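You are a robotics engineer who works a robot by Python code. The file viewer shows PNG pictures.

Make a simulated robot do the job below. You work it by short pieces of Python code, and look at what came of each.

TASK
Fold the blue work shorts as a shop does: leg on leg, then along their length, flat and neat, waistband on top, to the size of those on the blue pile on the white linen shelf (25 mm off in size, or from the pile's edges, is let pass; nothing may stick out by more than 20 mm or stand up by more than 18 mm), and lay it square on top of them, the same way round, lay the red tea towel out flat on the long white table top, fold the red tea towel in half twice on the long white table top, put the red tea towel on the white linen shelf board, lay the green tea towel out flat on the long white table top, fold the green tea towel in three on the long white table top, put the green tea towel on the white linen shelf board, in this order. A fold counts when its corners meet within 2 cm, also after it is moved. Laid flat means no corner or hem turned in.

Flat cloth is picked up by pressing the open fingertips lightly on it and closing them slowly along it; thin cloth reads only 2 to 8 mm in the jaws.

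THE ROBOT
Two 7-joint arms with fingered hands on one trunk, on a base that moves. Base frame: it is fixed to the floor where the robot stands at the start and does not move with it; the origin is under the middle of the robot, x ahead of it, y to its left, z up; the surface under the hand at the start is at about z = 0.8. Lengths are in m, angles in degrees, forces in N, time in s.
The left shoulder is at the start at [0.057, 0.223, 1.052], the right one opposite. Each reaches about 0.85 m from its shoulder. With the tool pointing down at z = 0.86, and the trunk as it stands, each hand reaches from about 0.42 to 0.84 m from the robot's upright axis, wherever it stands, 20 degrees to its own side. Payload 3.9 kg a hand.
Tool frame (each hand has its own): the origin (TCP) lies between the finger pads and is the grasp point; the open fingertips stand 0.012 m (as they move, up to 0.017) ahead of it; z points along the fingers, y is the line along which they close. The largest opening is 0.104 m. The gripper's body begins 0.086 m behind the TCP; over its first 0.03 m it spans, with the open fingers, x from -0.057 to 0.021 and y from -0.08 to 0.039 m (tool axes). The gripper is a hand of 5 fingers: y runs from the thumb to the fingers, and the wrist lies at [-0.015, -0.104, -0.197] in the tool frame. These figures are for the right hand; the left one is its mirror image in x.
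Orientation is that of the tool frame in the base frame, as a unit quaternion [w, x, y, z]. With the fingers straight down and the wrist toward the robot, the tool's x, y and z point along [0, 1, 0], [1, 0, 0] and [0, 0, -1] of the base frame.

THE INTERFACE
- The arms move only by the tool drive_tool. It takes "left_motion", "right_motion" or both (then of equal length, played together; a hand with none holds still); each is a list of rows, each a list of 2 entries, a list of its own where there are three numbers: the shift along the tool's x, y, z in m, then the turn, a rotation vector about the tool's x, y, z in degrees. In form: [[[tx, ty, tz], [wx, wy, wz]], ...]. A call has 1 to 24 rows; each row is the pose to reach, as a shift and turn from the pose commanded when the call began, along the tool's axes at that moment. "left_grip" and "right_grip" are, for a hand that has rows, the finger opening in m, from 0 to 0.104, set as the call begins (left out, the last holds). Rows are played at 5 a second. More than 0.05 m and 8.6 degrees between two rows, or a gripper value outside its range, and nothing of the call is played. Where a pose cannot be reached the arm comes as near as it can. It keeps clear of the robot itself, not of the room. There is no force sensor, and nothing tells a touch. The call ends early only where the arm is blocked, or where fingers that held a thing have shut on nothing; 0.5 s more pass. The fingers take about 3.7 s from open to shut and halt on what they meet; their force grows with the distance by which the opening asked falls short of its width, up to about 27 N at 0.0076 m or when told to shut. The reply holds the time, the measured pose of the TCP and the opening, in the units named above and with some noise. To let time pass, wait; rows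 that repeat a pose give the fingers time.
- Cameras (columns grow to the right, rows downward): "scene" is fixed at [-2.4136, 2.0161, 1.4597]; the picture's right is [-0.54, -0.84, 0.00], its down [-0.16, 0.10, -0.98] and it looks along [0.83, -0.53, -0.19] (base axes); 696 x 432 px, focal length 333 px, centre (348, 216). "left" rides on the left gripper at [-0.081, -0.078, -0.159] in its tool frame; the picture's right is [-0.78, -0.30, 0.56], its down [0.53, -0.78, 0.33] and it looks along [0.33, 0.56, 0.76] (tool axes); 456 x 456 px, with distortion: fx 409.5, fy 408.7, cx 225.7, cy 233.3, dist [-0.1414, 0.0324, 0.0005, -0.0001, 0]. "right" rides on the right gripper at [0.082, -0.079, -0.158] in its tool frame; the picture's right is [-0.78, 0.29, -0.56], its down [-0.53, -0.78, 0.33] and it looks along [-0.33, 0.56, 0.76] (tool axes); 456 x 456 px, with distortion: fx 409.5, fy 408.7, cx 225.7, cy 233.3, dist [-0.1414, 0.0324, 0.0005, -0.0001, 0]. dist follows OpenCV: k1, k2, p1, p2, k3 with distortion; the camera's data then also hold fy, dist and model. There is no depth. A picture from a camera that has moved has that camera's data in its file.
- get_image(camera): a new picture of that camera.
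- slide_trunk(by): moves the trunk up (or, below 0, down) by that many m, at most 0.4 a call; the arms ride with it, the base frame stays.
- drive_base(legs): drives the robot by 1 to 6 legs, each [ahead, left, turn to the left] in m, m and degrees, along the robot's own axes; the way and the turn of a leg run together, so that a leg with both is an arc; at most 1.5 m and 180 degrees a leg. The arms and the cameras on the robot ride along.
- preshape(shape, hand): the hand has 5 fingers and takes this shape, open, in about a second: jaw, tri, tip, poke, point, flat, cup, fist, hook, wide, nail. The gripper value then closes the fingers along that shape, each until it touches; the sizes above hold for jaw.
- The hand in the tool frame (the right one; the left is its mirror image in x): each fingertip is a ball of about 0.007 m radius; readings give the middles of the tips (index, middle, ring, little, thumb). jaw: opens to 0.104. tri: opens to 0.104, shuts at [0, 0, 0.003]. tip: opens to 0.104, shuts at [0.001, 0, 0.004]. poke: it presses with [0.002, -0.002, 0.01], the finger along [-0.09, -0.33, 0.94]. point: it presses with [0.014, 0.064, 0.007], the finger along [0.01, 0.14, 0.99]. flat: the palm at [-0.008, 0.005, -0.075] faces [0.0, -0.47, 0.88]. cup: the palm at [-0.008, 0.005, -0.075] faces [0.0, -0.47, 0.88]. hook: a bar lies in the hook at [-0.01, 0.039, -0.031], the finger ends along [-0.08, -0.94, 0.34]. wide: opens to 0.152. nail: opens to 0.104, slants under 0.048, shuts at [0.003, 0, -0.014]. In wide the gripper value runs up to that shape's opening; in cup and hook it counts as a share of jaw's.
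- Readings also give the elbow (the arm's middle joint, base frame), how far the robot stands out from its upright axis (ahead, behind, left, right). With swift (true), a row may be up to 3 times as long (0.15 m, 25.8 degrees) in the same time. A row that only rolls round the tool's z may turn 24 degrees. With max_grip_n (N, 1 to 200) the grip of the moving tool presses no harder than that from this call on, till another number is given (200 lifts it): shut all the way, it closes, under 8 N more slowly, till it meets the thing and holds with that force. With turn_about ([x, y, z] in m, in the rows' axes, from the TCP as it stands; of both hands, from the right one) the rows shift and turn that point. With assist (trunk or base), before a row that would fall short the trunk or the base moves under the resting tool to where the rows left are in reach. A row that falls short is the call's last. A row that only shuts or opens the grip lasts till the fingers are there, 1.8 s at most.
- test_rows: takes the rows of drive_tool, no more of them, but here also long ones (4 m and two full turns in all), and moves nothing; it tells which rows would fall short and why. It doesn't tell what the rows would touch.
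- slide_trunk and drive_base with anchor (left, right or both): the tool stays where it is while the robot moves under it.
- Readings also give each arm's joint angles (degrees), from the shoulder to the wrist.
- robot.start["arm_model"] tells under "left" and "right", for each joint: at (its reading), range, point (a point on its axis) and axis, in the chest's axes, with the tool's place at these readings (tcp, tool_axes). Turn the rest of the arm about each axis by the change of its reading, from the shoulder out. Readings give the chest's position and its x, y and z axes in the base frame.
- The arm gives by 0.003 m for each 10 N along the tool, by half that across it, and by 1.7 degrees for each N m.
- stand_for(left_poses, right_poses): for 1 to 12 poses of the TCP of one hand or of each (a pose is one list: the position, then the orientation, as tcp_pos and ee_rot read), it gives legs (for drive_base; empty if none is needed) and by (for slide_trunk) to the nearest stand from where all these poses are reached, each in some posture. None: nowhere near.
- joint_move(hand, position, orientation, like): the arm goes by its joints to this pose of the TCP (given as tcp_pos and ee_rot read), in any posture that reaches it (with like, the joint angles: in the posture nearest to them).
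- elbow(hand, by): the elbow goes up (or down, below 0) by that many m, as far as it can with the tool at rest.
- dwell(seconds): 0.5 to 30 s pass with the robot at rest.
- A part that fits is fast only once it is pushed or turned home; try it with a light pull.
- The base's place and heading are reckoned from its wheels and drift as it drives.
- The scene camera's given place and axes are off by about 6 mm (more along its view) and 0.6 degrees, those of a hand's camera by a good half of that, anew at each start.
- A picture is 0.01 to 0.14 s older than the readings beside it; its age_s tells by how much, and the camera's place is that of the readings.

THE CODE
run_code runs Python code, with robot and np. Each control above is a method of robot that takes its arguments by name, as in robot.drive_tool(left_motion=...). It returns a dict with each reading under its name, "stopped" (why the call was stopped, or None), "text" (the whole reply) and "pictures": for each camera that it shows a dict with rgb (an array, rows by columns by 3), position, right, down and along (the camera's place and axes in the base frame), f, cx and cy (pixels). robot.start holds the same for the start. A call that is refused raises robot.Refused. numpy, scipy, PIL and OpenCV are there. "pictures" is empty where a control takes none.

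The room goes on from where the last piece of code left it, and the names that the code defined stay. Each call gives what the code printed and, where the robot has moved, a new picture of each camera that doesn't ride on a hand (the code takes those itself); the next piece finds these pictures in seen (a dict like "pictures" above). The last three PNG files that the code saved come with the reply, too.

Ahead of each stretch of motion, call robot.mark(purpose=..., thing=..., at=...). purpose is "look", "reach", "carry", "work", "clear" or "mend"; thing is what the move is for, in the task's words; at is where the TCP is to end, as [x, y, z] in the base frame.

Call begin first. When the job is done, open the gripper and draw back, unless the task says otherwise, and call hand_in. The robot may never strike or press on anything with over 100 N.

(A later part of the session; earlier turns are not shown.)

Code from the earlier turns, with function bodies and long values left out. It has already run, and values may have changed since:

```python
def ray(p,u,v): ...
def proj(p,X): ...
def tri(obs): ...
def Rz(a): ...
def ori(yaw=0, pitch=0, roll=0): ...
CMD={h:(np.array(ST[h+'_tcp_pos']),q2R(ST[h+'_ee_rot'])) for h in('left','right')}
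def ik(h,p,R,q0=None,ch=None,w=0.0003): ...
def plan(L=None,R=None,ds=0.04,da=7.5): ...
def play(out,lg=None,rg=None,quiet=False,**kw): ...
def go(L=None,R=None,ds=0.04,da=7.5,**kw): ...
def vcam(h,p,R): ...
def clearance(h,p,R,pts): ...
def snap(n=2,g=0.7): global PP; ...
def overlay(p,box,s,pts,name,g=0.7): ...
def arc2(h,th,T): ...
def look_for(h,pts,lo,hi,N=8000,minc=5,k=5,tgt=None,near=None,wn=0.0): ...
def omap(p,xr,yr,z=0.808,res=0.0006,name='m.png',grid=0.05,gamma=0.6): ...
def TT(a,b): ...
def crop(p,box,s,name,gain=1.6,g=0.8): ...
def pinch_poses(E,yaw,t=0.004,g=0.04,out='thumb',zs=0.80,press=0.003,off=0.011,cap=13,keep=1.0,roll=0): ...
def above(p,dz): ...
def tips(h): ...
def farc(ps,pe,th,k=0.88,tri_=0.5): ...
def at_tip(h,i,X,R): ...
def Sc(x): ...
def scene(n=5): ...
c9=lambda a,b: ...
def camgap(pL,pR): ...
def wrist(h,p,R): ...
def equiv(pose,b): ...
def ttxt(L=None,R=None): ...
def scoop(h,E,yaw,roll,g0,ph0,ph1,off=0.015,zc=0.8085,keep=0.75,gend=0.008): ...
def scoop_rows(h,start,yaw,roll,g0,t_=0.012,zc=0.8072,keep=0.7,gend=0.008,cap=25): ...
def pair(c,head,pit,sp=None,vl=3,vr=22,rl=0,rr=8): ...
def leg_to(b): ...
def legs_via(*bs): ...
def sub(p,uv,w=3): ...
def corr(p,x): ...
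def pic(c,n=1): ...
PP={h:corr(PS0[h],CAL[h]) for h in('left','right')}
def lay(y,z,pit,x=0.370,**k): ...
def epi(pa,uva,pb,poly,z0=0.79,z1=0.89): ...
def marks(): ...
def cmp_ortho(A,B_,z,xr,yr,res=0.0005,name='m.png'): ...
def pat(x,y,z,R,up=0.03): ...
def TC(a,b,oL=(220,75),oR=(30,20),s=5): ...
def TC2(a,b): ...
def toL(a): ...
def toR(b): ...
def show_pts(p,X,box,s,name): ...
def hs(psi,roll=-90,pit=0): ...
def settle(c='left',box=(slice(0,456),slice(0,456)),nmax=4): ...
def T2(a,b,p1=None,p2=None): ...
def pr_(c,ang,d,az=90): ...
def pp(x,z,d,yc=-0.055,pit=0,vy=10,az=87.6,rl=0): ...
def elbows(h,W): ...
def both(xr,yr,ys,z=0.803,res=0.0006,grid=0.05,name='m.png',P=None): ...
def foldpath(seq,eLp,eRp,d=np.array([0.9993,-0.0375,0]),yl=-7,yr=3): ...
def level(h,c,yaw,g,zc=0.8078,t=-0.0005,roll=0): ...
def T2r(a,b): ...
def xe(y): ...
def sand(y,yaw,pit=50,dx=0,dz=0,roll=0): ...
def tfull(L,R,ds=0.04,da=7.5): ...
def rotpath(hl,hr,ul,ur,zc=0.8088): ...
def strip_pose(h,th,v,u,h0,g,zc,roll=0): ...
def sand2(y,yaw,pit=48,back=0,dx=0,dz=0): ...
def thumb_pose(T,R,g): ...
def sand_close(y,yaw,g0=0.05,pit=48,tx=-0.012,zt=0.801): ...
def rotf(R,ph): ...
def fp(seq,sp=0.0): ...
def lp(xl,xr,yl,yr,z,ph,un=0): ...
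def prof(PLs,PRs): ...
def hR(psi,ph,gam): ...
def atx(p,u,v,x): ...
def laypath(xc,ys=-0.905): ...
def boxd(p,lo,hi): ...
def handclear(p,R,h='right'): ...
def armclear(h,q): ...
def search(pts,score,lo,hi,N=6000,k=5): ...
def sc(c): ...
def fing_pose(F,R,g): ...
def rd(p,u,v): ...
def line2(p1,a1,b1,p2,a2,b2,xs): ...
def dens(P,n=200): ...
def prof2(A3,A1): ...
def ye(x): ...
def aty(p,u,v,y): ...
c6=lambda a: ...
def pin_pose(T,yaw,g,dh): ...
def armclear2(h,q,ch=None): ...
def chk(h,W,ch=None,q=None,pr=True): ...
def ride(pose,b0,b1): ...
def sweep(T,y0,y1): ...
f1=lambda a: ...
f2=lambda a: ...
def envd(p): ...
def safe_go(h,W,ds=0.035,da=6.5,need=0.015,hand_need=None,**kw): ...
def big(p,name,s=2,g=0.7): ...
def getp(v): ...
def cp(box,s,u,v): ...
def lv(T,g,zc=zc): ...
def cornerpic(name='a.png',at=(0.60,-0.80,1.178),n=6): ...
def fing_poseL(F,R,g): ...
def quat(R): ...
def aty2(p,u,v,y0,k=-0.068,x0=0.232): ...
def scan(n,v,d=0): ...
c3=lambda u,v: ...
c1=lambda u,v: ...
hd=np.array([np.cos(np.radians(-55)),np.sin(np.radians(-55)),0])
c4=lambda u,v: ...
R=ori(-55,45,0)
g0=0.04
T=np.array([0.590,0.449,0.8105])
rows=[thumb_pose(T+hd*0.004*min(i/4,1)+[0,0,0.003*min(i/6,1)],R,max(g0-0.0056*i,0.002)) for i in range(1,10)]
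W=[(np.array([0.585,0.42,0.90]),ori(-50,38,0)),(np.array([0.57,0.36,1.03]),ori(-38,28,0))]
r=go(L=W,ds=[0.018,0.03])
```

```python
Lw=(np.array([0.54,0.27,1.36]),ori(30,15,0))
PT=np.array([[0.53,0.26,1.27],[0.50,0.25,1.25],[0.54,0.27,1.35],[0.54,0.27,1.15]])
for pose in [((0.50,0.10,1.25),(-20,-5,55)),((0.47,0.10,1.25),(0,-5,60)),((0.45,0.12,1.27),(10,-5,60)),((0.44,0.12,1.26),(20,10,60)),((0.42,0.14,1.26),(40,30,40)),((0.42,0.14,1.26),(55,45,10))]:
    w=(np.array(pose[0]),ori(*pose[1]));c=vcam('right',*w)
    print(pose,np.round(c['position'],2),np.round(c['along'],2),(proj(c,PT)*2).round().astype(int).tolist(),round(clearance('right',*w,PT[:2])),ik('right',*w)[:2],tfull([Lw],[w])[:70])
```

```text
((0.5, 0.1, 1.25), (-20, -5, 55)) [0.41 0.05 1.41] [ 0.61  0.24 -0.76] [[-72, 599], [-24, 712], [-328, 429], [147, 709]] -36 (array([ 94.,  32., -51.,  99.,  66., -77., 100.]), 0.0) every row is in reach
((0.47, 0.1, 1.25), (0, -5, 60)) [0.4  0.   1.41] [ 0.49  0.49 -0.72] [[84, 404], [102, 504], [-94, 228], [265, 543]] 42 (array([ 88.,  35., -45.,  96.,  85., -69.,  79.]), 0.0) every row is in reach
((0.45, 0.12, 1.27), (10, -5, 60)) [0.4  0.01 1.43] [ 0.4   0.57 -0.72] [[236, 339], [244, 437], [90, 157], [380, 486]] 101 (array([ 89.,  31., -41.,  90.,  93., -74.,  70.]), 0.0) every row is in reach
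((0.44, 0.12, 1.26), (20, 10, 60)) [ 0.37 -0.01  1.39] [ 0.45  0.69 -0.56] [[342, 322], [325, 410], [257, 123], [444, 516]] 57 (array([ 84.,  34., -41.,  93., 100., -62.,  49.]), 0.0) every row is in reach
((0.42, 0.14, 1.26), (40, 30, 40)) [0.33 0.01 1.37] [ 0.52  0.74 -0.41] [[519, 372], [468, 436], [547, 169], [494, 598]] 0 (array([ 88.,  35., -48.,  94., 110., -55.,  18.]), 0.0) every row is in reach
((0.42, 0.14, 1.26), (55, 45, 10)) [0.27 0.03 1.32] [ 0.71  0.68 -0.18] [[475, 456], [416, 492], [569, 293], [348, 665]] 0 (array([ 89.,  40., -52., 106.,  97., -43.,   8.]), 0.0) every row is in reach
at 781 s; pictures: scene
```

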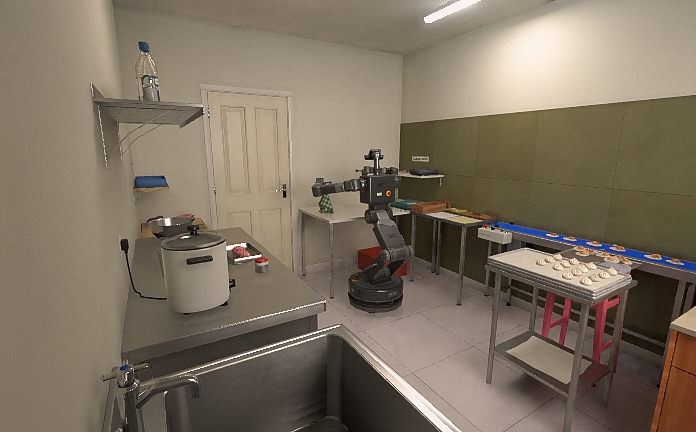

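```python
Rw=(np.array([0.44,0.10,1.235]),ori(22,16,55))
print(proj(vcam('right',*Rw),PT)*2,tfull([Lw],[Rw]))
r=go(L=[Lw],R=[Rw],ds=0.03,da=6,rg=0.032)
import time;time.sleep(1.5)
snap(2)
```

```text
[[308.23863022 269.16220839]
 [279.35071399 349.47515539]
 [250.722906    63.38132642]
 [388.00976805 487.4612787 ]] every row is in reach
t 785.9 stop None base [-0.0477, 0.1726, -3.3] chest [-0.061, 0.1671, 1.1528] trunk [-0.268, 0.123]
  left [0.5394 0.2694 1.3601] err [-0.0006 -0.0006  0.0001] 0.4 gap 0.0 q [128.9, 8.5, -76.0, 52.4, 53.5, -109.6, 60.2]
  right [0.4407 0.1003 1.2367] err [0.0007 0.0003 0.0017] 0.2 gap 0.031 q [87.8, 43.0, -53.0, 96.8, 109.0, -51.5, 38.3]
at 789 s; pictures: scene, h.png
```

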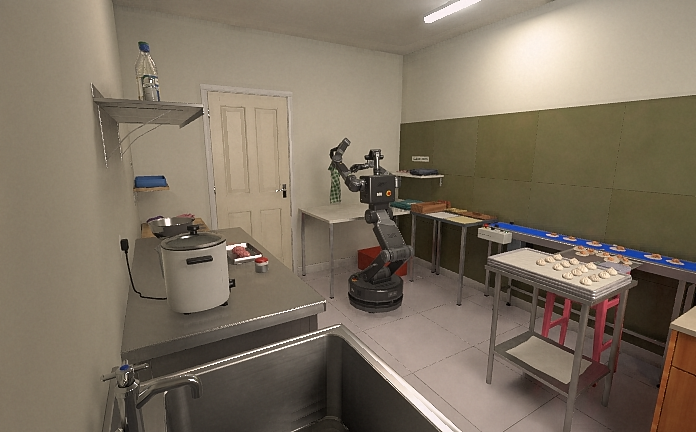

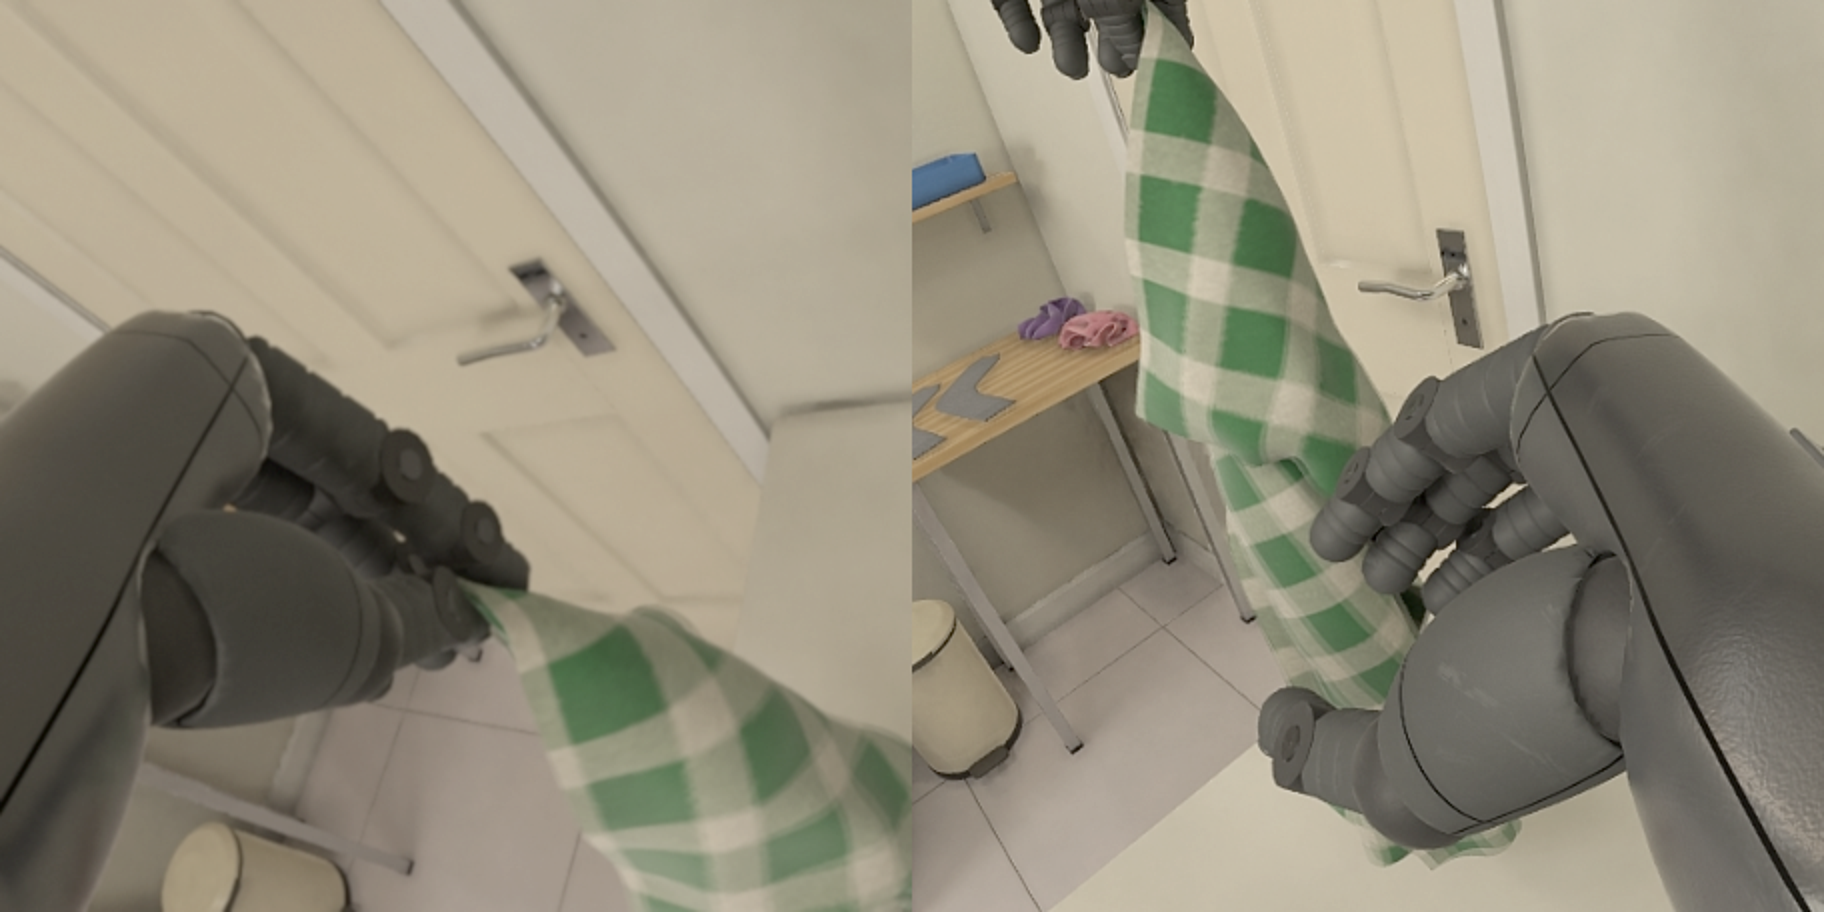

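```python
time.sleep(2.0)
snap(3);PG5=dict(PP)
crop(PP['right'],(70,0,270,260),4,'a.png',gain=1.3);crop(PP['left'],(220,280,420,456),5,'b.png',gain=1.5)
```

```text
at 790 s; pictures: h.png, a.png, b.png
```

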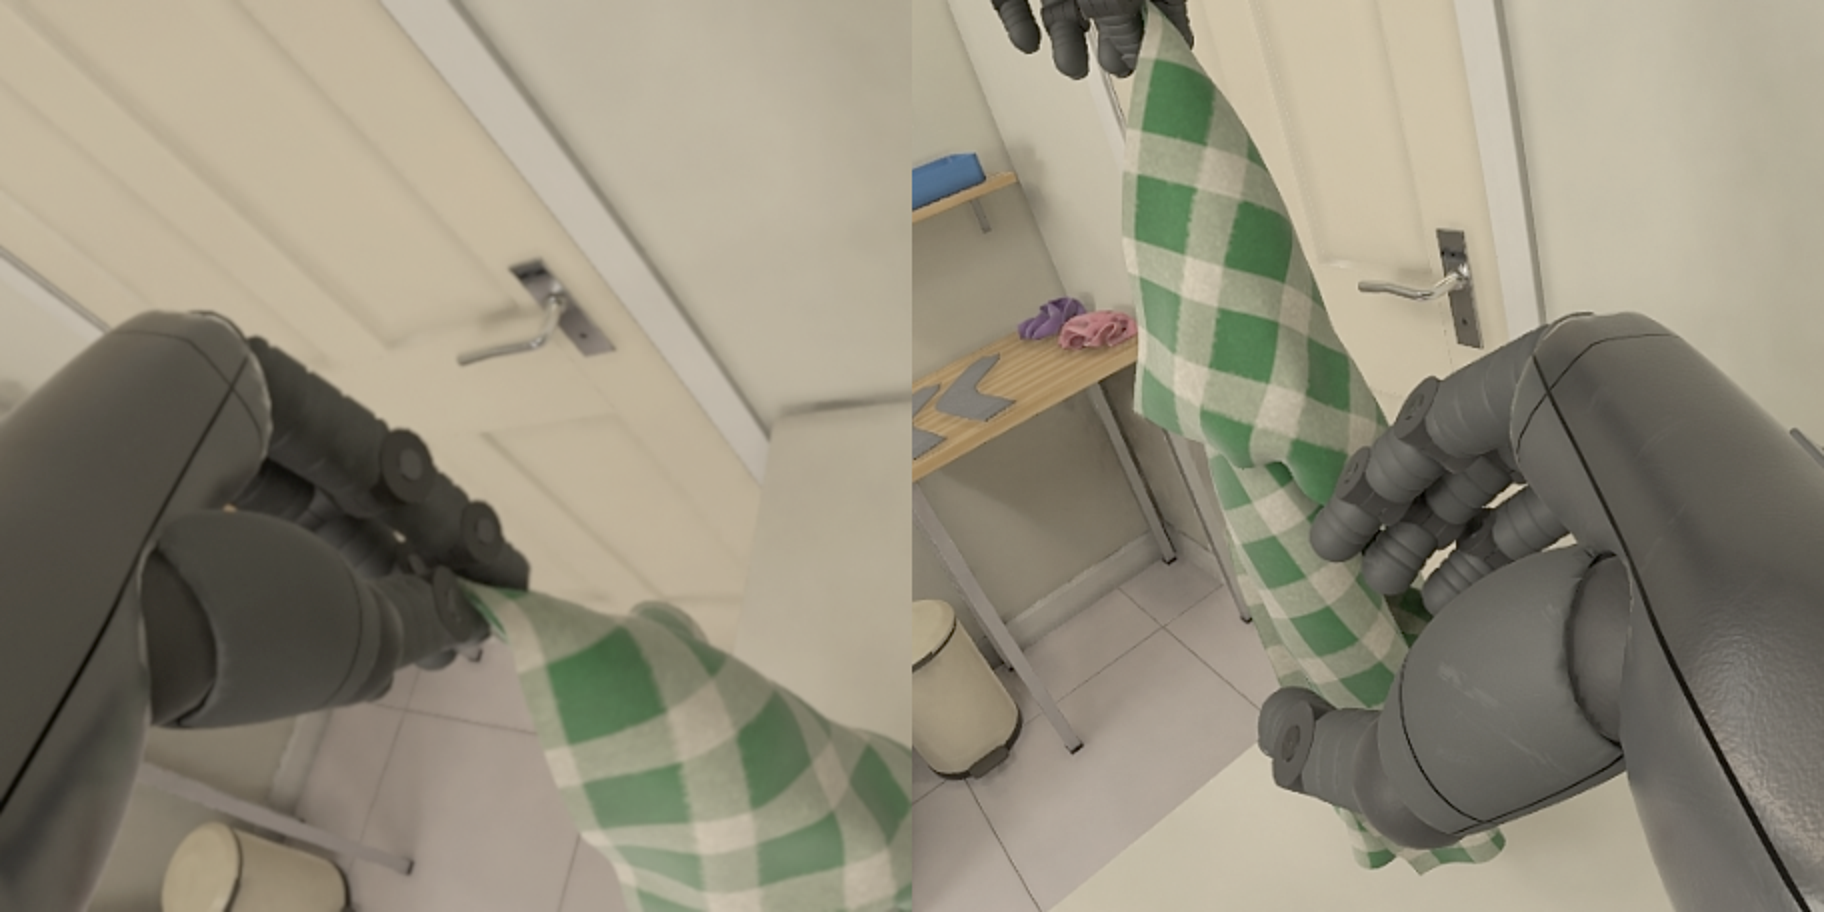

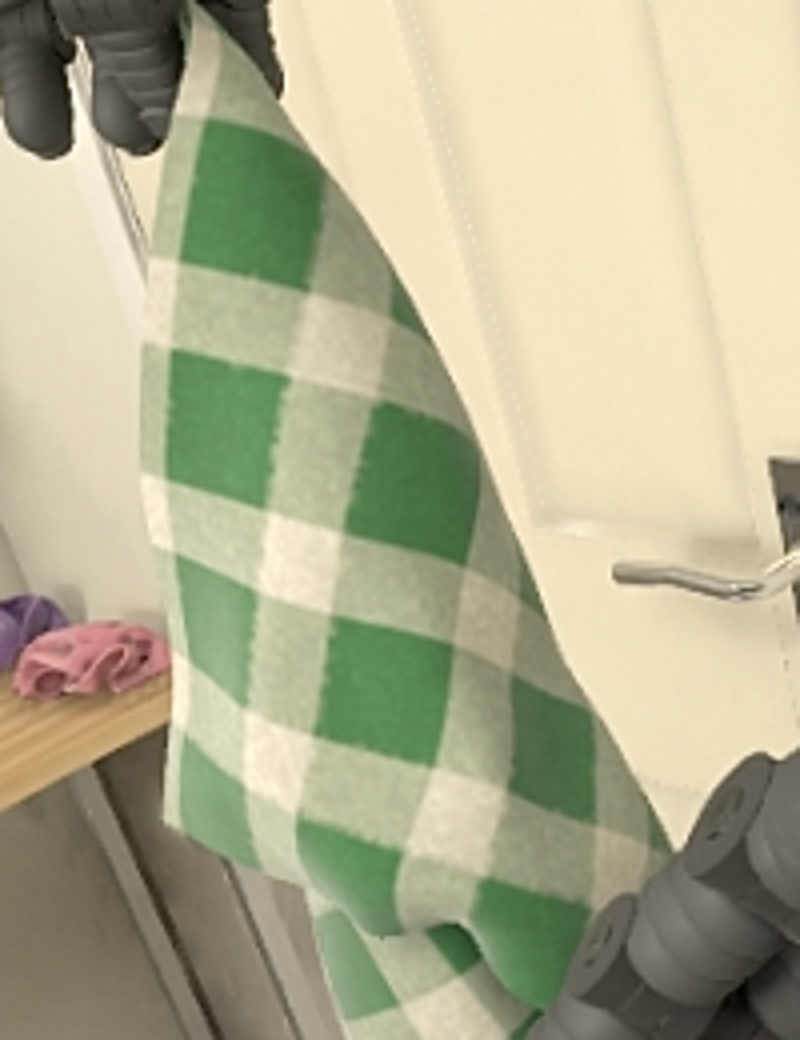

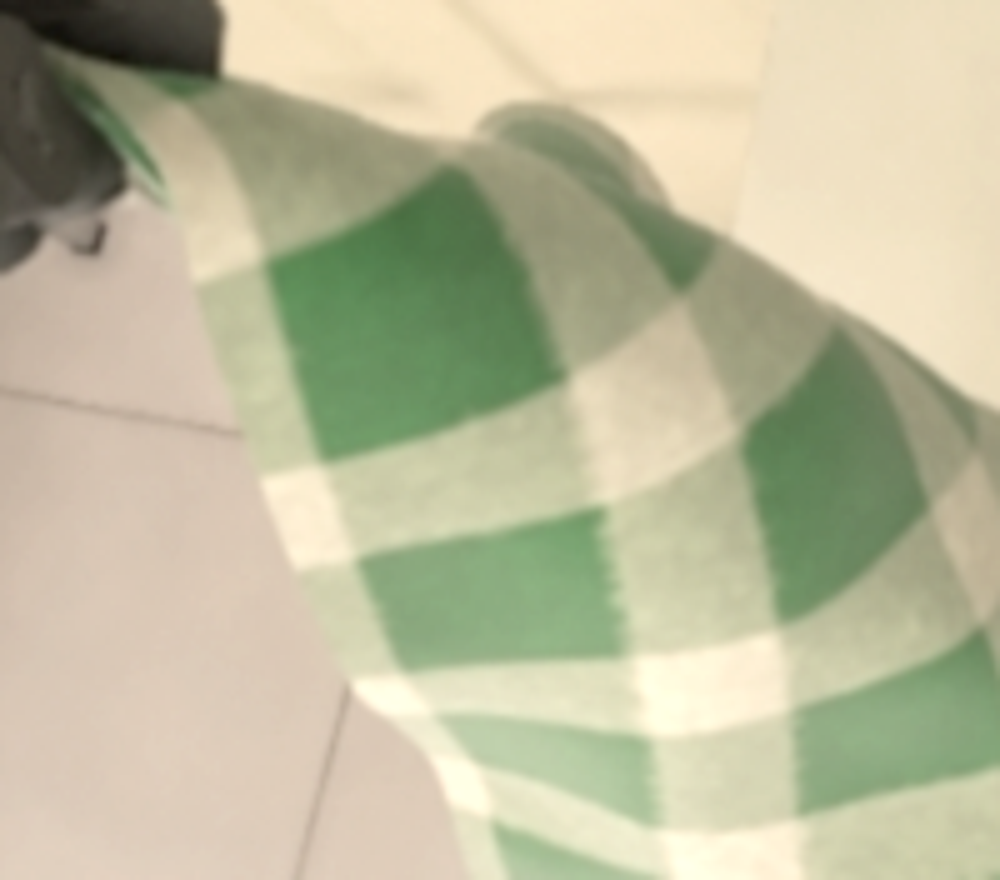

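```python
Rr_=lambda u,v:(PG5['right'],*cp((70,0),4,u,v));Ll_=lambda u,v:(PG5['left'],*cp((220,280),5,u,v))
pairs={'h1':((207,120),(268,262)),'h2':((178,262),(328,462)),'h3':((170,347),(358,557)),'h4':((165,478),(405,670)),'h5':((176,550),(435,714)),'h6':((190,662),(478,768)),'h7':((184,735),(495,820)),
'w1':((268,507),(635,658)),'w2':((259,590),(648,735)),'w3':((247,707),(662,828)),'x1':((346,535),(778,630)),'x2':((331,616),(795,712)),'x3':((316,733),(800,817))}
XG={}
for k,(a,b) in pairs.items():
    XG[k],e=tri([Rr_(*a),Ll_(*b)]);print(k,XG[k].round(4),e)
for d in np.arange(0.30,0.40,0.01):
    r_=ray(*Rr_(165,822));x=np.array(PG5['right']['position'])+d*r_;print(round(d,2),x.round(3),round(float(np.linalg.norm(x-XG['h7'])),4))
```

```text
h1 [0.5305 0.2453 1.3499] [0.0003, 0.0003]
h2 [0.5186 0.2496 1.3287] [0.0, 0.0]
h3 [0.5131 0.2531 1.315 ] [0.0002, 0.0002]
h4 [0.5064 0.2595 1.2922] [0.0001, 0.0001]
h5 [0.5046 0.2631 1.278 ] [0.0005, 0.0005]
h6 [0.502  0.2699 1.2543] [0.0005, 0.0005]
h7 [0.4974 0.2748 1.2391] [0.0002, 0.0002]
w1 [0.5123 0.2372 1.2851] [0.0003, 0.0003]
w2 [0.5069 0.2412 1.2707] [0.0004, 0.0004]
w3 [0.4995 0.248  1.2488] [0.0004, 0.0004]
x1 [0.5184 0.2253 1.2778] [0.0006, 0.0006]
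x2 [0.5121 0.2279 1.2645] [0.0002, 0.0002]
x3 [0.504  0.2341 1.2432] [0.0005, 0.0005]
0.3 [0.469 0.233 1.244] 0.0508
0.31 [0.473 0.241 1.24 ] 0.0416
0.32 [0.476 0.25  1.236] 0.0329
0.33 [0.48  0.258 1.232] 0.0253
0.34 [0.483 0.267 1.228] 0.0198
0.35 [0.487 0.275 1.224] 0.0185
0.36 [0.49  0.284 1.22 ] 0.0222
0.37 [0.493 0.292 1.216] 0.0291
0.38 [0.497 0.301 1.212] 0.0374
0.39 [0.5   0.309 1.208] 0.0464
0.4 [0.504 0.318 1.205] 0.0557
at 790 s; pictures: none, as the robot has not moved
```

```python
cR=np.array([0.487,0.276,1.2235]);Lp0=CMD['left'][0]
for yw_,pos in [(-105,(0.47,0.26,1.32)),(-120,(0.46,0.27,1.32)),(-135,(0.45,0.28,1.31))]:
    Wl=[(Lp0+(np.array(pos)-Lp0)*f,ori(30+(yw_-30)*f,15,0)) for f in (0.33,0.66,1)]
    Rz_=Rz(yw_-30);c_=np.array(pos)+Rz_@(cR-Lp0);d=-90+yw_-30
    print(yw_,'corner',c_.round(3),'d',d+360,chk('left',plan(Wl,None)['left'][::3],pr=False)[1])
    for roll in (60,75):
        Rr=ori(d+360-90,0,roll);pre=(c_-Rr[:,2]*0.06,Rr);g_=(c_+Rr[:,2]*0.015,Rr)
        mid=((CMD['right'][0]+pre[0])/2+[0.03,-0.06,0],ori(22,8,58))
        print('   ',roll,ik('right',*g_)[:2],tfull(Wl+[Wl[-1]],[mid,mid,pre,g_])[:160])
```

```text
-105 corner [0.512 0.293 1.184] d 135 [ 126.   12.  -98.   17.  159. -113.  -68.]
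    60 (array([ 97.,  -7., -59.,  28., 124., -76.,   7.]), 0.0) right hand would fall short: row 18, 19, 20 (row 18: the arm is stretched; short by 0.013 m and 2.0 degrees; another posture of the arm reaches the last pose; w
    75 (array([ 96.,  -5., -76.,  27., 153., -72.,   5.]), 0.0) right hand would fall short: row 18, 19, 20 (row 18: the arm is stretched; short by 0.014 m and 3.0 degrees; another posture of the arm reaches the last pose; w
-120 corner [0.509 0.291 1.184] d 120 [ 127.   14. -101.   18.  162. -113.  -69.]
    60 (array([ 91.,   6., -62.,  59., 110., -56.,  34.]), 0.0) left hand would fall short: row 20, 21, 22, 23 (row 20: joint 6 at its end (1 is at the shoulder); short by 0.005 m and 8.0 degrees; the last pose is in reach w
    75 (array([ 87.,   8., -62.,  60., 123., -49.,  30.]), 0.0) left hand would fall short: row 20, 21, 22, 23 (row 20: joint 6 at its end (1 is at the shoulder); short by 0.005 m and 8.0 degrees; the last pose is in reach w
-135 corner [0.503 0.288 1.174] d 105 [ 126.   20.  -98.   31.  162. -113.  -76.]
    60 (array([ 91.,  13., -68.,  78.,  89., -44.,  65.]), 0.0) left hand would fall short: row 11, 12, 13, 14 (row 11: joint 6 at its end (1 is at the shoulder); short by 0.004 m and 7.0 degrees; no clear posture reaches th
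    75 (array([ 85.,  16., -67.,  80.,  95., -32.,  64.]), 0.0) left hand would fall short: row 11, 12, 13, 14 (row 11: joint 6 at its end (1 is at the shoulder); short by 0.004 m and 7.0 degrees; no clear posture reaches th
at 790 s; pictures: scene
```

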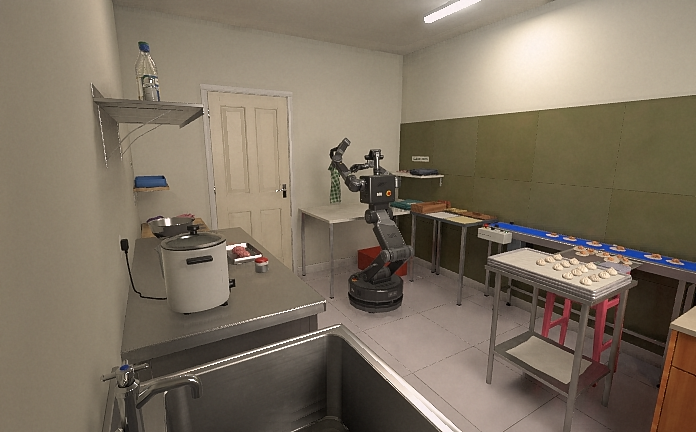

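```python
for yw_,pos,rl in [(-110,(0.46,0.20,1.28),20),(-115,(0.45,0.20,1.28),25),(-125,(0.45,0.20,1.28),25),(-115,(0.48,0.18,1.28),30)]:
    Wl=[(Lp0+(np.array(pos)-Lp0)*f,ori(30+(yw_-30)*f,15,rl*f)) for f in (0.33,0.66,1)]
    Rz_=Rz(yw_-30);c_=np.array(pos)+Rz_@(cR-Lp0);d=-90+yw_-30
    print(yw_,'corner',c_.round(3),'d',d+360,chk('left',plan(Wl,None)['left'][::2],pr=False)[1],tfull(Wl,None)[:80])
    for roll in (70,):
        Rr=ori(d+360-90,0,roll);pre=(c_-Rr[:,2]*0.06,Rr);g_=(c_+Rr[:,2]*0.015,Rr)
        mid=(np.array([0.46,0.0,1.20]),ori(22,8,62))
        print('   ',roll,ik('right',*g_)[:2],tfull(Wl+[Wl[-1],Wl[-1]],[mid,mid,mid,pre,g_])[:160])
```

```text
-110 corner [0.504 0.229 1.144] d 130 [102.  22. -42.  65. 110. -95. -53.] every row is in reach
    70 (array([ 85.,  11., -60.,  54., 128., -66.,  15.]), 0.0) every row is in reach
-115 corner [0.497 0.225 1.144] d 125 [100.  24. -41.  70. 112. -93. -56.] every row is in reach
    70 (array([ 83.,  16., -61.,  64., 125., -58.,  23.]), 0.0) every row is in reach
-125 corner [0.501 0.217 1.144] d 115 [ 101.   19.  -38.   61.  115. -101.  -66.] every row is in reach
    70 (array([ 80.,  21., -59.,  76., 112., -48.,  37.]), 0.0) every row is in reach
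-115 corner [0.527 0.205 1.144] d 125 [100.  21. -42.  66. 109. -88. -62.] every row is in reach
    70 (array([ 82.,  11., -53.,  53., 121., -66.,  18.]), 0.0) every row is in reach
at 790 s; pictures: scene
```

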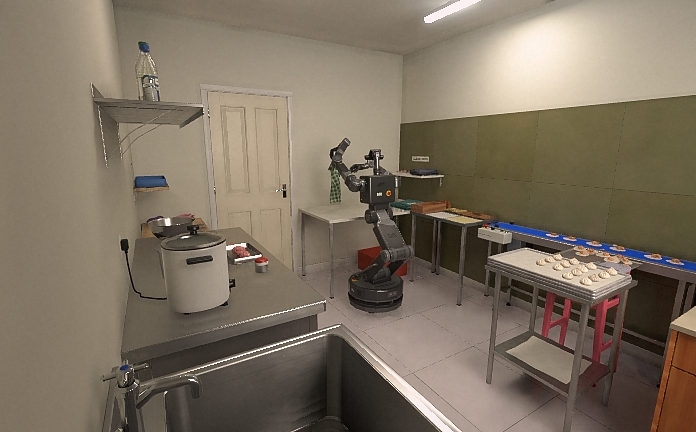

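```python
pos=np.array((0.46,0.215,1.29));yw_=-125;rl=25
Wl=[(Lp0+(pos-Lp0)*f,ori(30+(yw_-30)*f,15,rl*f)) for f in (0.33,0.66,1)]
Rw0=CMD['right'][0];Rw1=(np.array([0.54,0.06,1.17]),ori(25,0,68))
Wr=[(np.array([0.46,0.05,1.21]),ori(23,10,60)),(np.array([0.51,0.03,1.19]),ori(24,5,64)),Rw1]
print(tfull(Wl,Wr),proj(vcam('right',*Rw1),np.array([[0.51,0.23,1.15],[0.46,0.215,1.29]]))*2)
r=go(L=Wl,R=Wr,ds=0.03,da=7)
time.sleep(2.0)
snap(2)
```

```text
every row is in reach [[ 176.56797865  541.93282938]
 [-239.90979198  415.90187199]]
t 794.8 stop None base [-0.0477, 0.1726, -3.3] chest [-0.0607, 0.1675, 1.1555] trunk [-0.268, 0.123]
  left [0.4596 0.2146 1.2896] err [-0.0004 -0.0004 -0.0004] 0.2 gap 0.0 q [104.2, 20.9, -43.4, 56.3, 119.1, -101.0, -69.3]
  right [0.5401 0.0608 1.1719] err [0.0001 0.0008 0.0019] 0.3 gap 0.031 q [84.2, 28.7, -50.6, 57.3, 122.4, -71.1, 20.3]
at 798 s; pictures: scene, h.png
```

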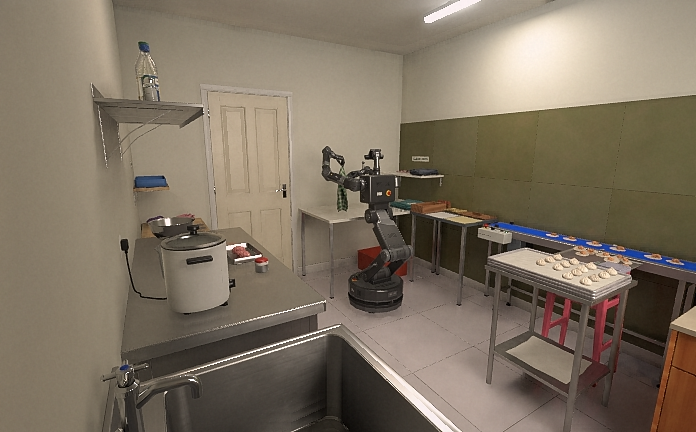

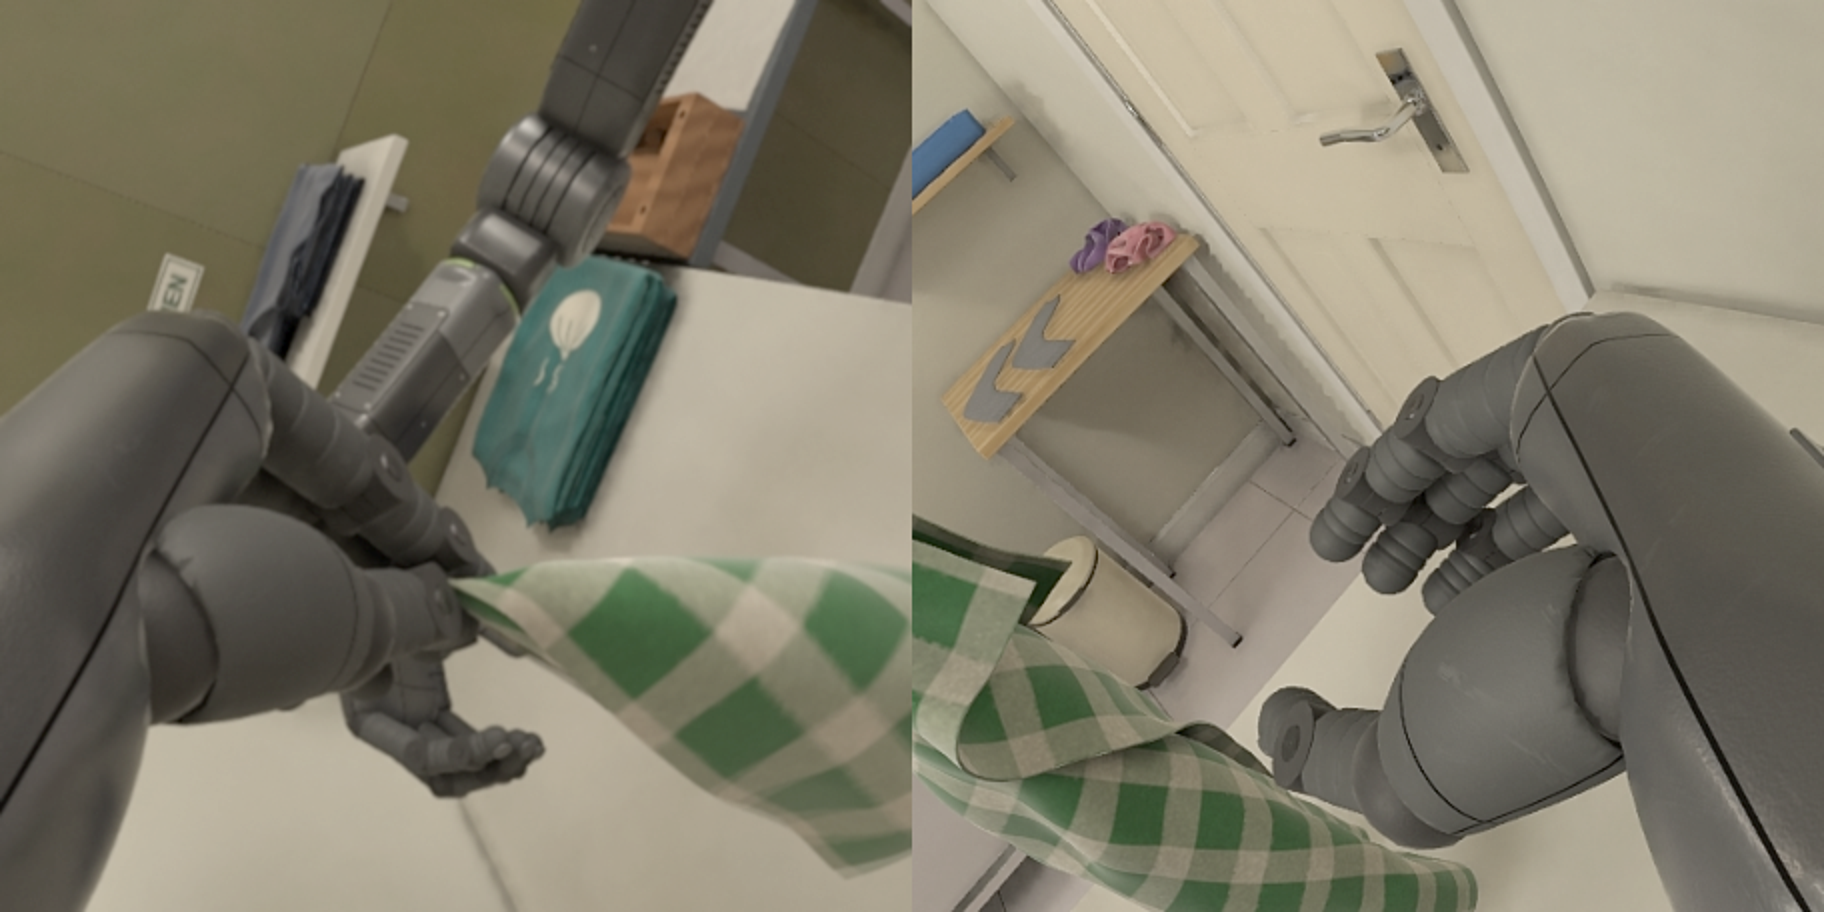

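```python
time.sleep(1.5)
snap(3);PG6=dict(PP)
crop(PP['right'],(0,240,160,420),6,'a.png',gain=1.8);crop(PP['left'],(326,336,456,456),8,'b.png',gain=1.5)
print(np.round(PP['right']['position'],3),np.round(PP['left']['position'],3))
```

```text
[ 0.521 -0.077  1.302] [0.404 0.38  1.373]
at 798 s; pictures: h.png, a.png, b.png
```

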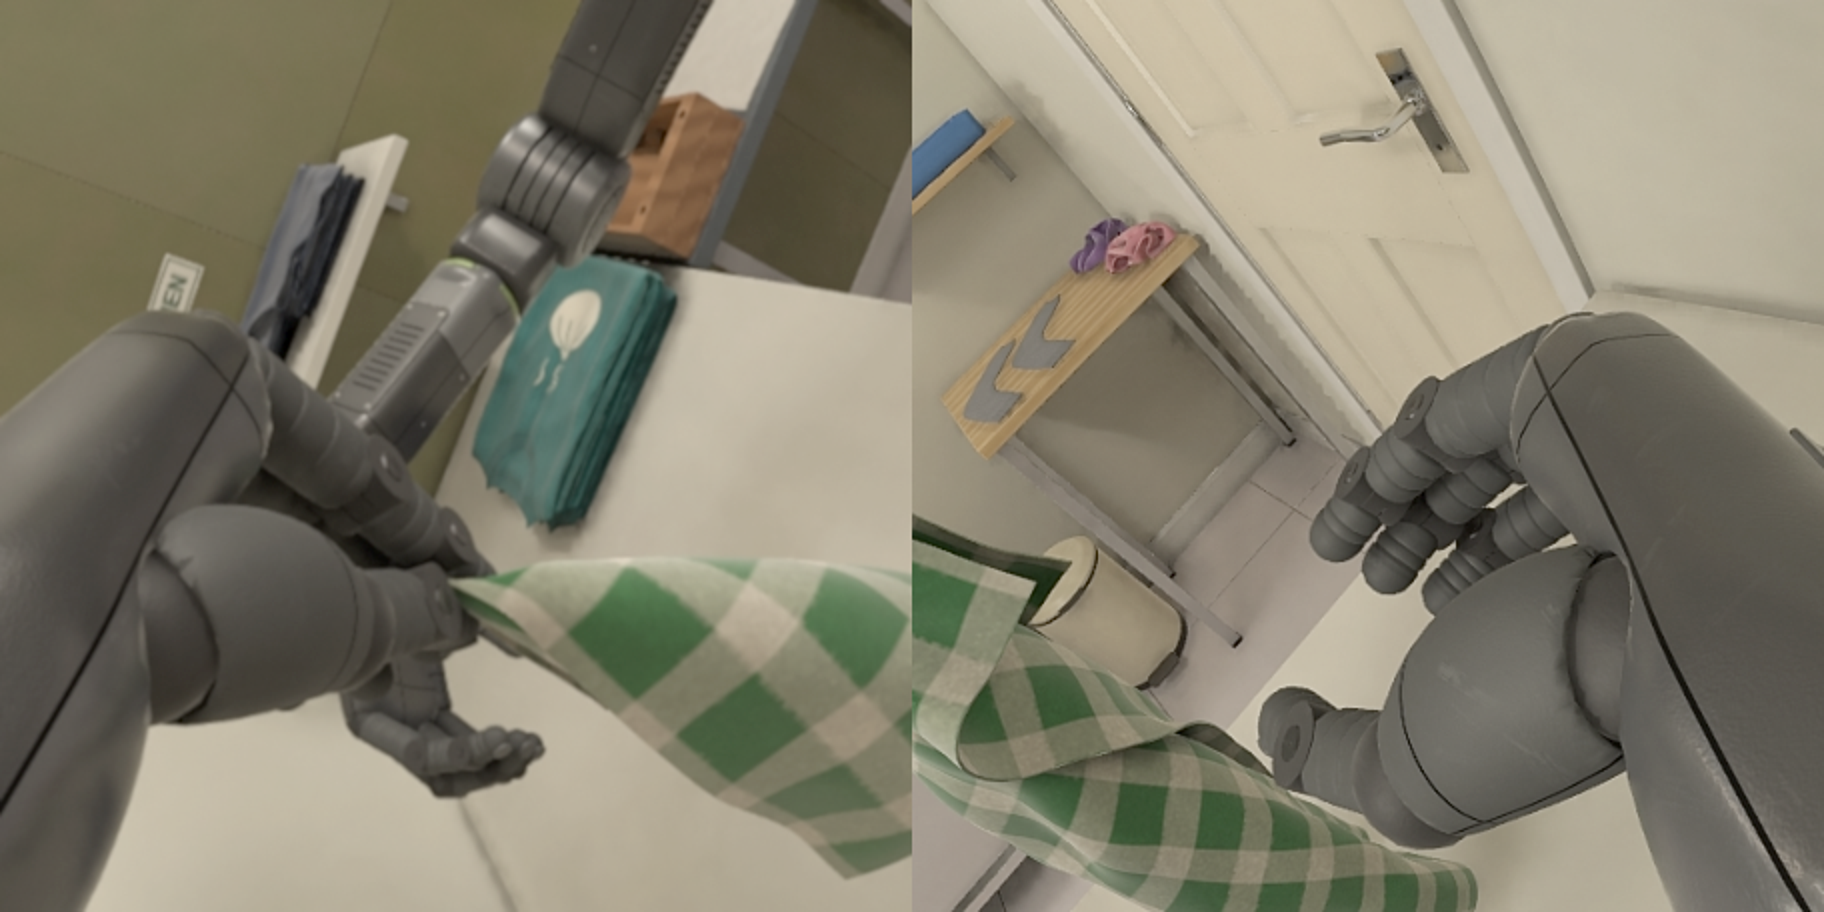

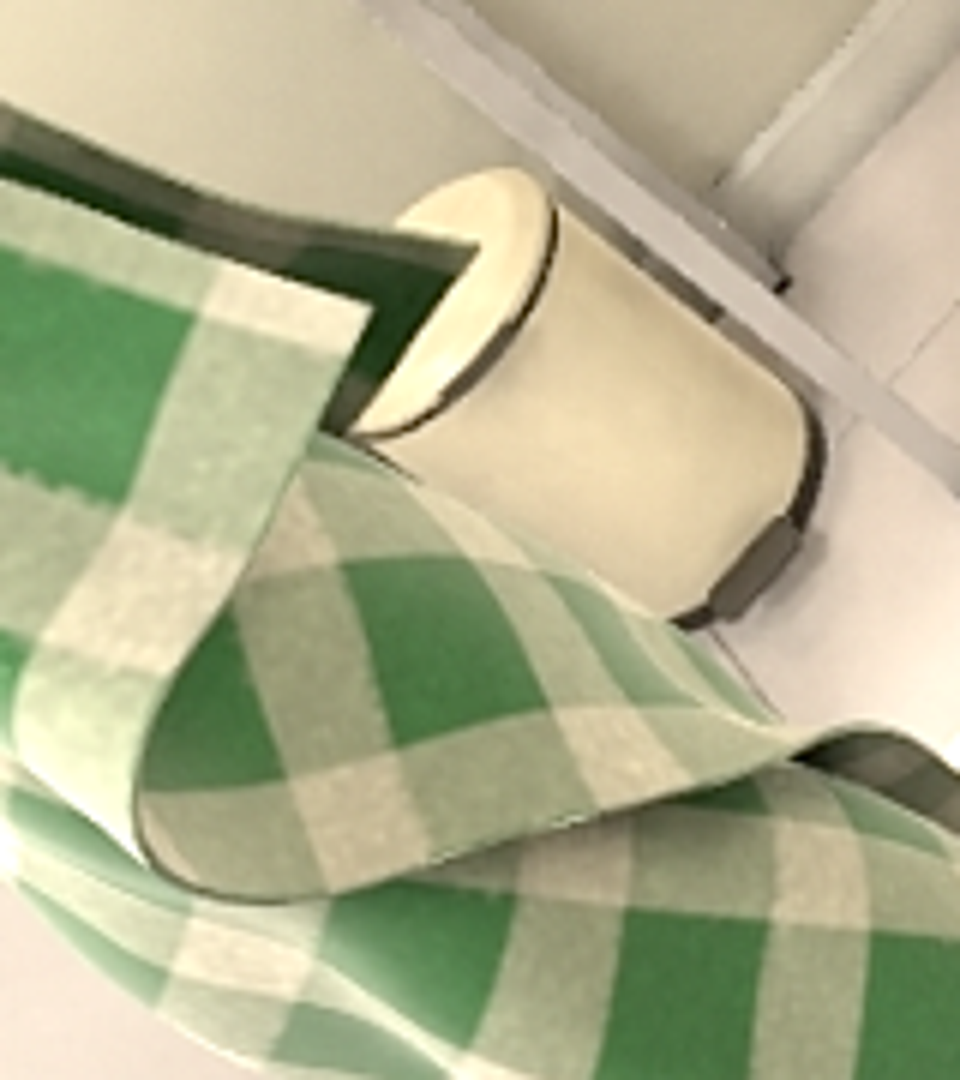

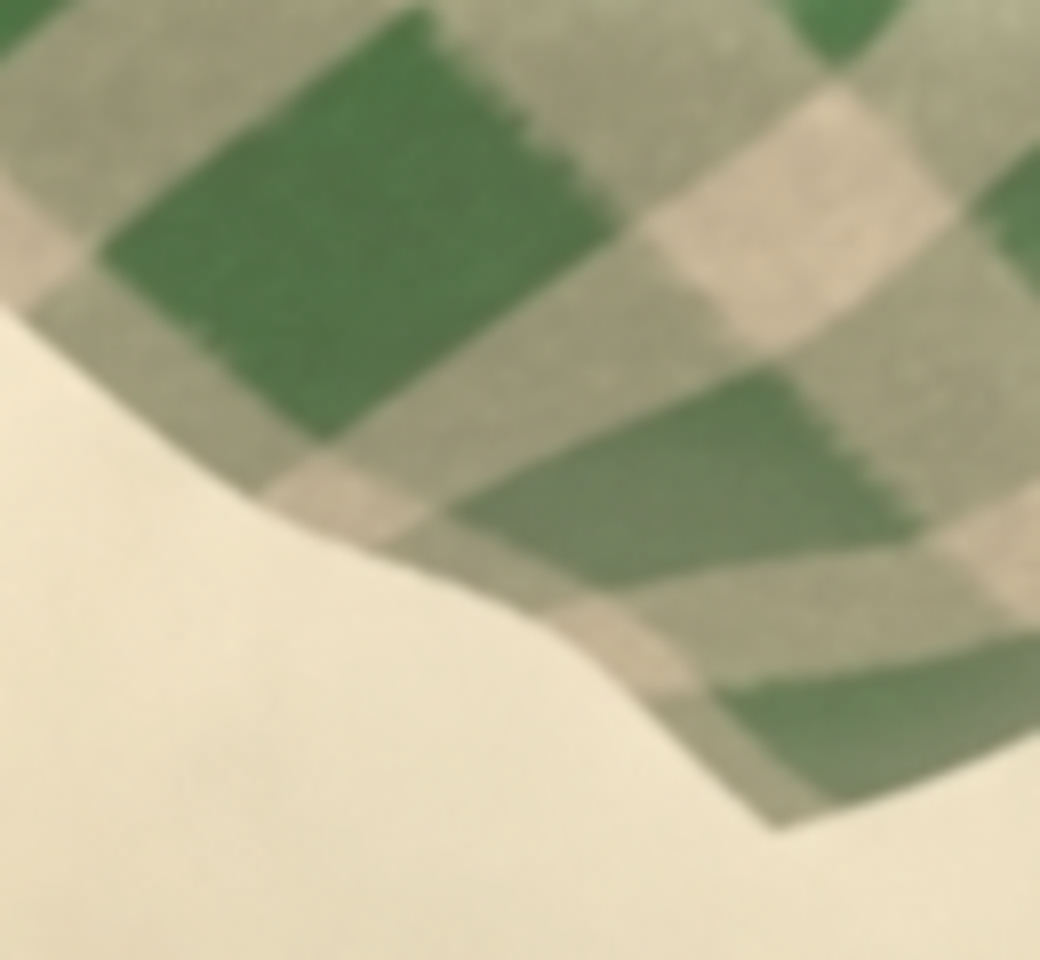

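```python
Rr_=lambda u,v:(PG6['right'],*cp((0,240),6,u,v));Ll_=lambda u,v:(PG6['left'],*cp((326,336),8,u,v))
cR,e=tri([Rr_(482,245),Ll_(778,832)]);print('cR',cR.round(4),e,np.linalg.norm(cR-CMD['left'][0]))
print('h7',tri([Rr_(305,240),Ll_(642,692)]),'h6',tri([Rr_(175,197),Ll_(548,612)]))
o=np.array(PG6['right']['position'])
for d in np.arange(0.24,0.34,0.01):
    x=o+d*ray(*Rr_(372,305));y=o+d*ray(*Rr_(350,350));z_=o+d*ray(*Rr_(225,262));w_=o+d*ray(*Rr_(250,548))
    print(round(d,2),x.round(3),round(float(np.linalg.norm(x-CMD['left'][0])),3),'white w',round(float(np.linalg.norm(x-z_)),4),'green w',round(float(np.linalg.norm(y-w_)),4))
```

```text
cR [0.5061 0.2374 1.141 ] [0.0016, 0.0016] 0.15762313028691294
h7 (array([0.49405773, 0.23596294, 1.16239239]), [0.0029, 0.0029]) h6 (array([0.48779191, 0.23780241, 1.17881382]), [0.0022, 0.0022])
0.24 [0.499 0.137 1.196] 0.128 white w 0.0136 green w 0.0196
0.25 [0.499 0.146 1.192] 0.126 white w 0.0142 green w 0.0204
0.26 [0.498 0.155 1.188] 0.125 white w 0.0147 green w 0.0212
0.27 [0.497 0.164 1.183] 0.124 white w 0.0153 green w 0.022
0.28 [0.496 0.173 1.179] 0.124 white w 0.0159 green w 0.0229
0.29 [0.495 0.182 1.174] 0.125 white w 0.0164 green w 0.0237
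0.3 [0.494 0.191 1.17 ] 0.127 white w 0.017 green w 0.0245
0.31 [0.493 0.2   1.166] 0.13 white w 0.0176 green w 0.0253
0.32 [0.492 0.209 1.161] 0.133 white w 0.0181 green w 0.0261
0.33 [0.491 0.218 1.157] 0.137 white w 0.0187 green w 0.0269
0.34 [0.491 0.227 1.152] 0.141 white w 0.0193 green w 0.0278
at 798 s; pictures: none, as the robot has not moved
```

```python
def onray(obs,X0,L):
    o=np.array(obs[0]['position']);r=ray(*obs);b=r@(X0-o);disc=L**2-(np.linalg.norm(X0-o)**2-b**2)
    return [(o+(b+s*np.sqrt(max(disc,0)))*r) for s in(-1,1)],disc
h7=np.array([0.4941,0.236,1.1624])
o=np.array(PG6['right']['position']);cRr=o+ray(*Rr_(482,245))*((cR-o)@ray(*Rr_(482,245)))
S_,disc=onray(Rr_(378,395),cRr,0.0315);print(disc,[(s-cRr).round(4) for s in S_])
ol=np.array(PG6['left']['position'])
for a,b in [((615,590),(922,538)),((440,515),(770,362)),((325,445),(630,222))]:
    for dd in (0.0,):
        A_=ol+ray(*Ll_(*a))*np.linalg.norm((h7+[-0.006,0.004,0.018])-ol)*(1 if a[0]>600 else 0.91 if a[0]>400 else 0.85)
        S_,disc=onray(Ll_(*b),A_,0.0255);print(round(disc,6),[((s-A_)/0.0255).round(2) for s in S_])
```

```text
0.00040132131930488424 [array([-0.0217, -0.0212,  0.0083]), array([-0.0263,  0.0141, -0.0101])]
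0.000231 [array([-0.66,  0.75,  0.04]), array([-0.33,  0.15, -0.93])]
0.000136 [array([-0.8 ,  0.59, -0.09]), array([-0.57,  0.08, -0.81])]
0.000143 [array([-0.88,  0.48, -0.03]), array([-0.66, -0.08, -0.75])]
at 798 s; pictures: none, as the robot has not moved
```

```python
robot.mark(purpose='reach',thing='green tea towel',at=[0.485,0.246,1.153])
dv=np.array([-0.78,0.59,-0.15]);dv/=np.linalg.norm(dv);up=np.array([-0.49,-0.06,0.87]);up-=dv*(up@dv);up/=np.linalg.norm(up);nv=np.cross(dv,up);print(nv,up)
Pp=cR+0.016*dv+0.016*up
Rg=ori(42,0,80);print(Rg.round(2))
g=0.036
Tg=Pp-0.012*nv
G1=thumb_pose(Tg,Rg,g);G0=(G1[0]-Rg[:,2]*0.055,Rg)
print(G1[0],tfull(None,[G0,G1]))
r=go(R=[G0],ds=0.025,da=6,rg=g)
snap(3);PG7=dict(PP)
print((proj(PP['right'],np.array([cR,Pp,Tg]))*2+[912,0]).round(),(proj(PP['left'],np.array([cR,Pp,Tg]))*2).round())
```

```text
[0.52214882 0.77871927 0.3477886 ] [-0.3254384  -0.19501126  0.92523535]
[[-0.12  0.74 -0.66]
 [ 0.13  0.67  0.73]
 [ 0.98  0.   -0.17]]
[0.50336084 0.24969548 1.14968589] every row is in reach
t 799.9 stop None base [-0.0477, 0.1726, -3.3] chest [-0.0603, 0.169, 1.1545] trunk [-0.268, 0.123]
  left [0.4602 0.2167 1.2899] err [ 0.0002  0.0017 -0.0001] 0.4 gap 0.0 q [104.5, 20.9, -43.4, 56.0, 119.0, -101.1, -69.2]
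  right [0.5413 0.2125 1.1605] err [0.0017 0.0031 0.0013] 0.3 gap 0.0345 q [92.3, -4.6, -43.7, 10.1, 125.6, -87.1, 0.9]
[[1271.  691.]
 [1191.  702.]
 [1193.  746.]] [[846. 871.]
 [861. 832.]
 [856. 796.]]
at 801 s; pictures: scene, h.png
```

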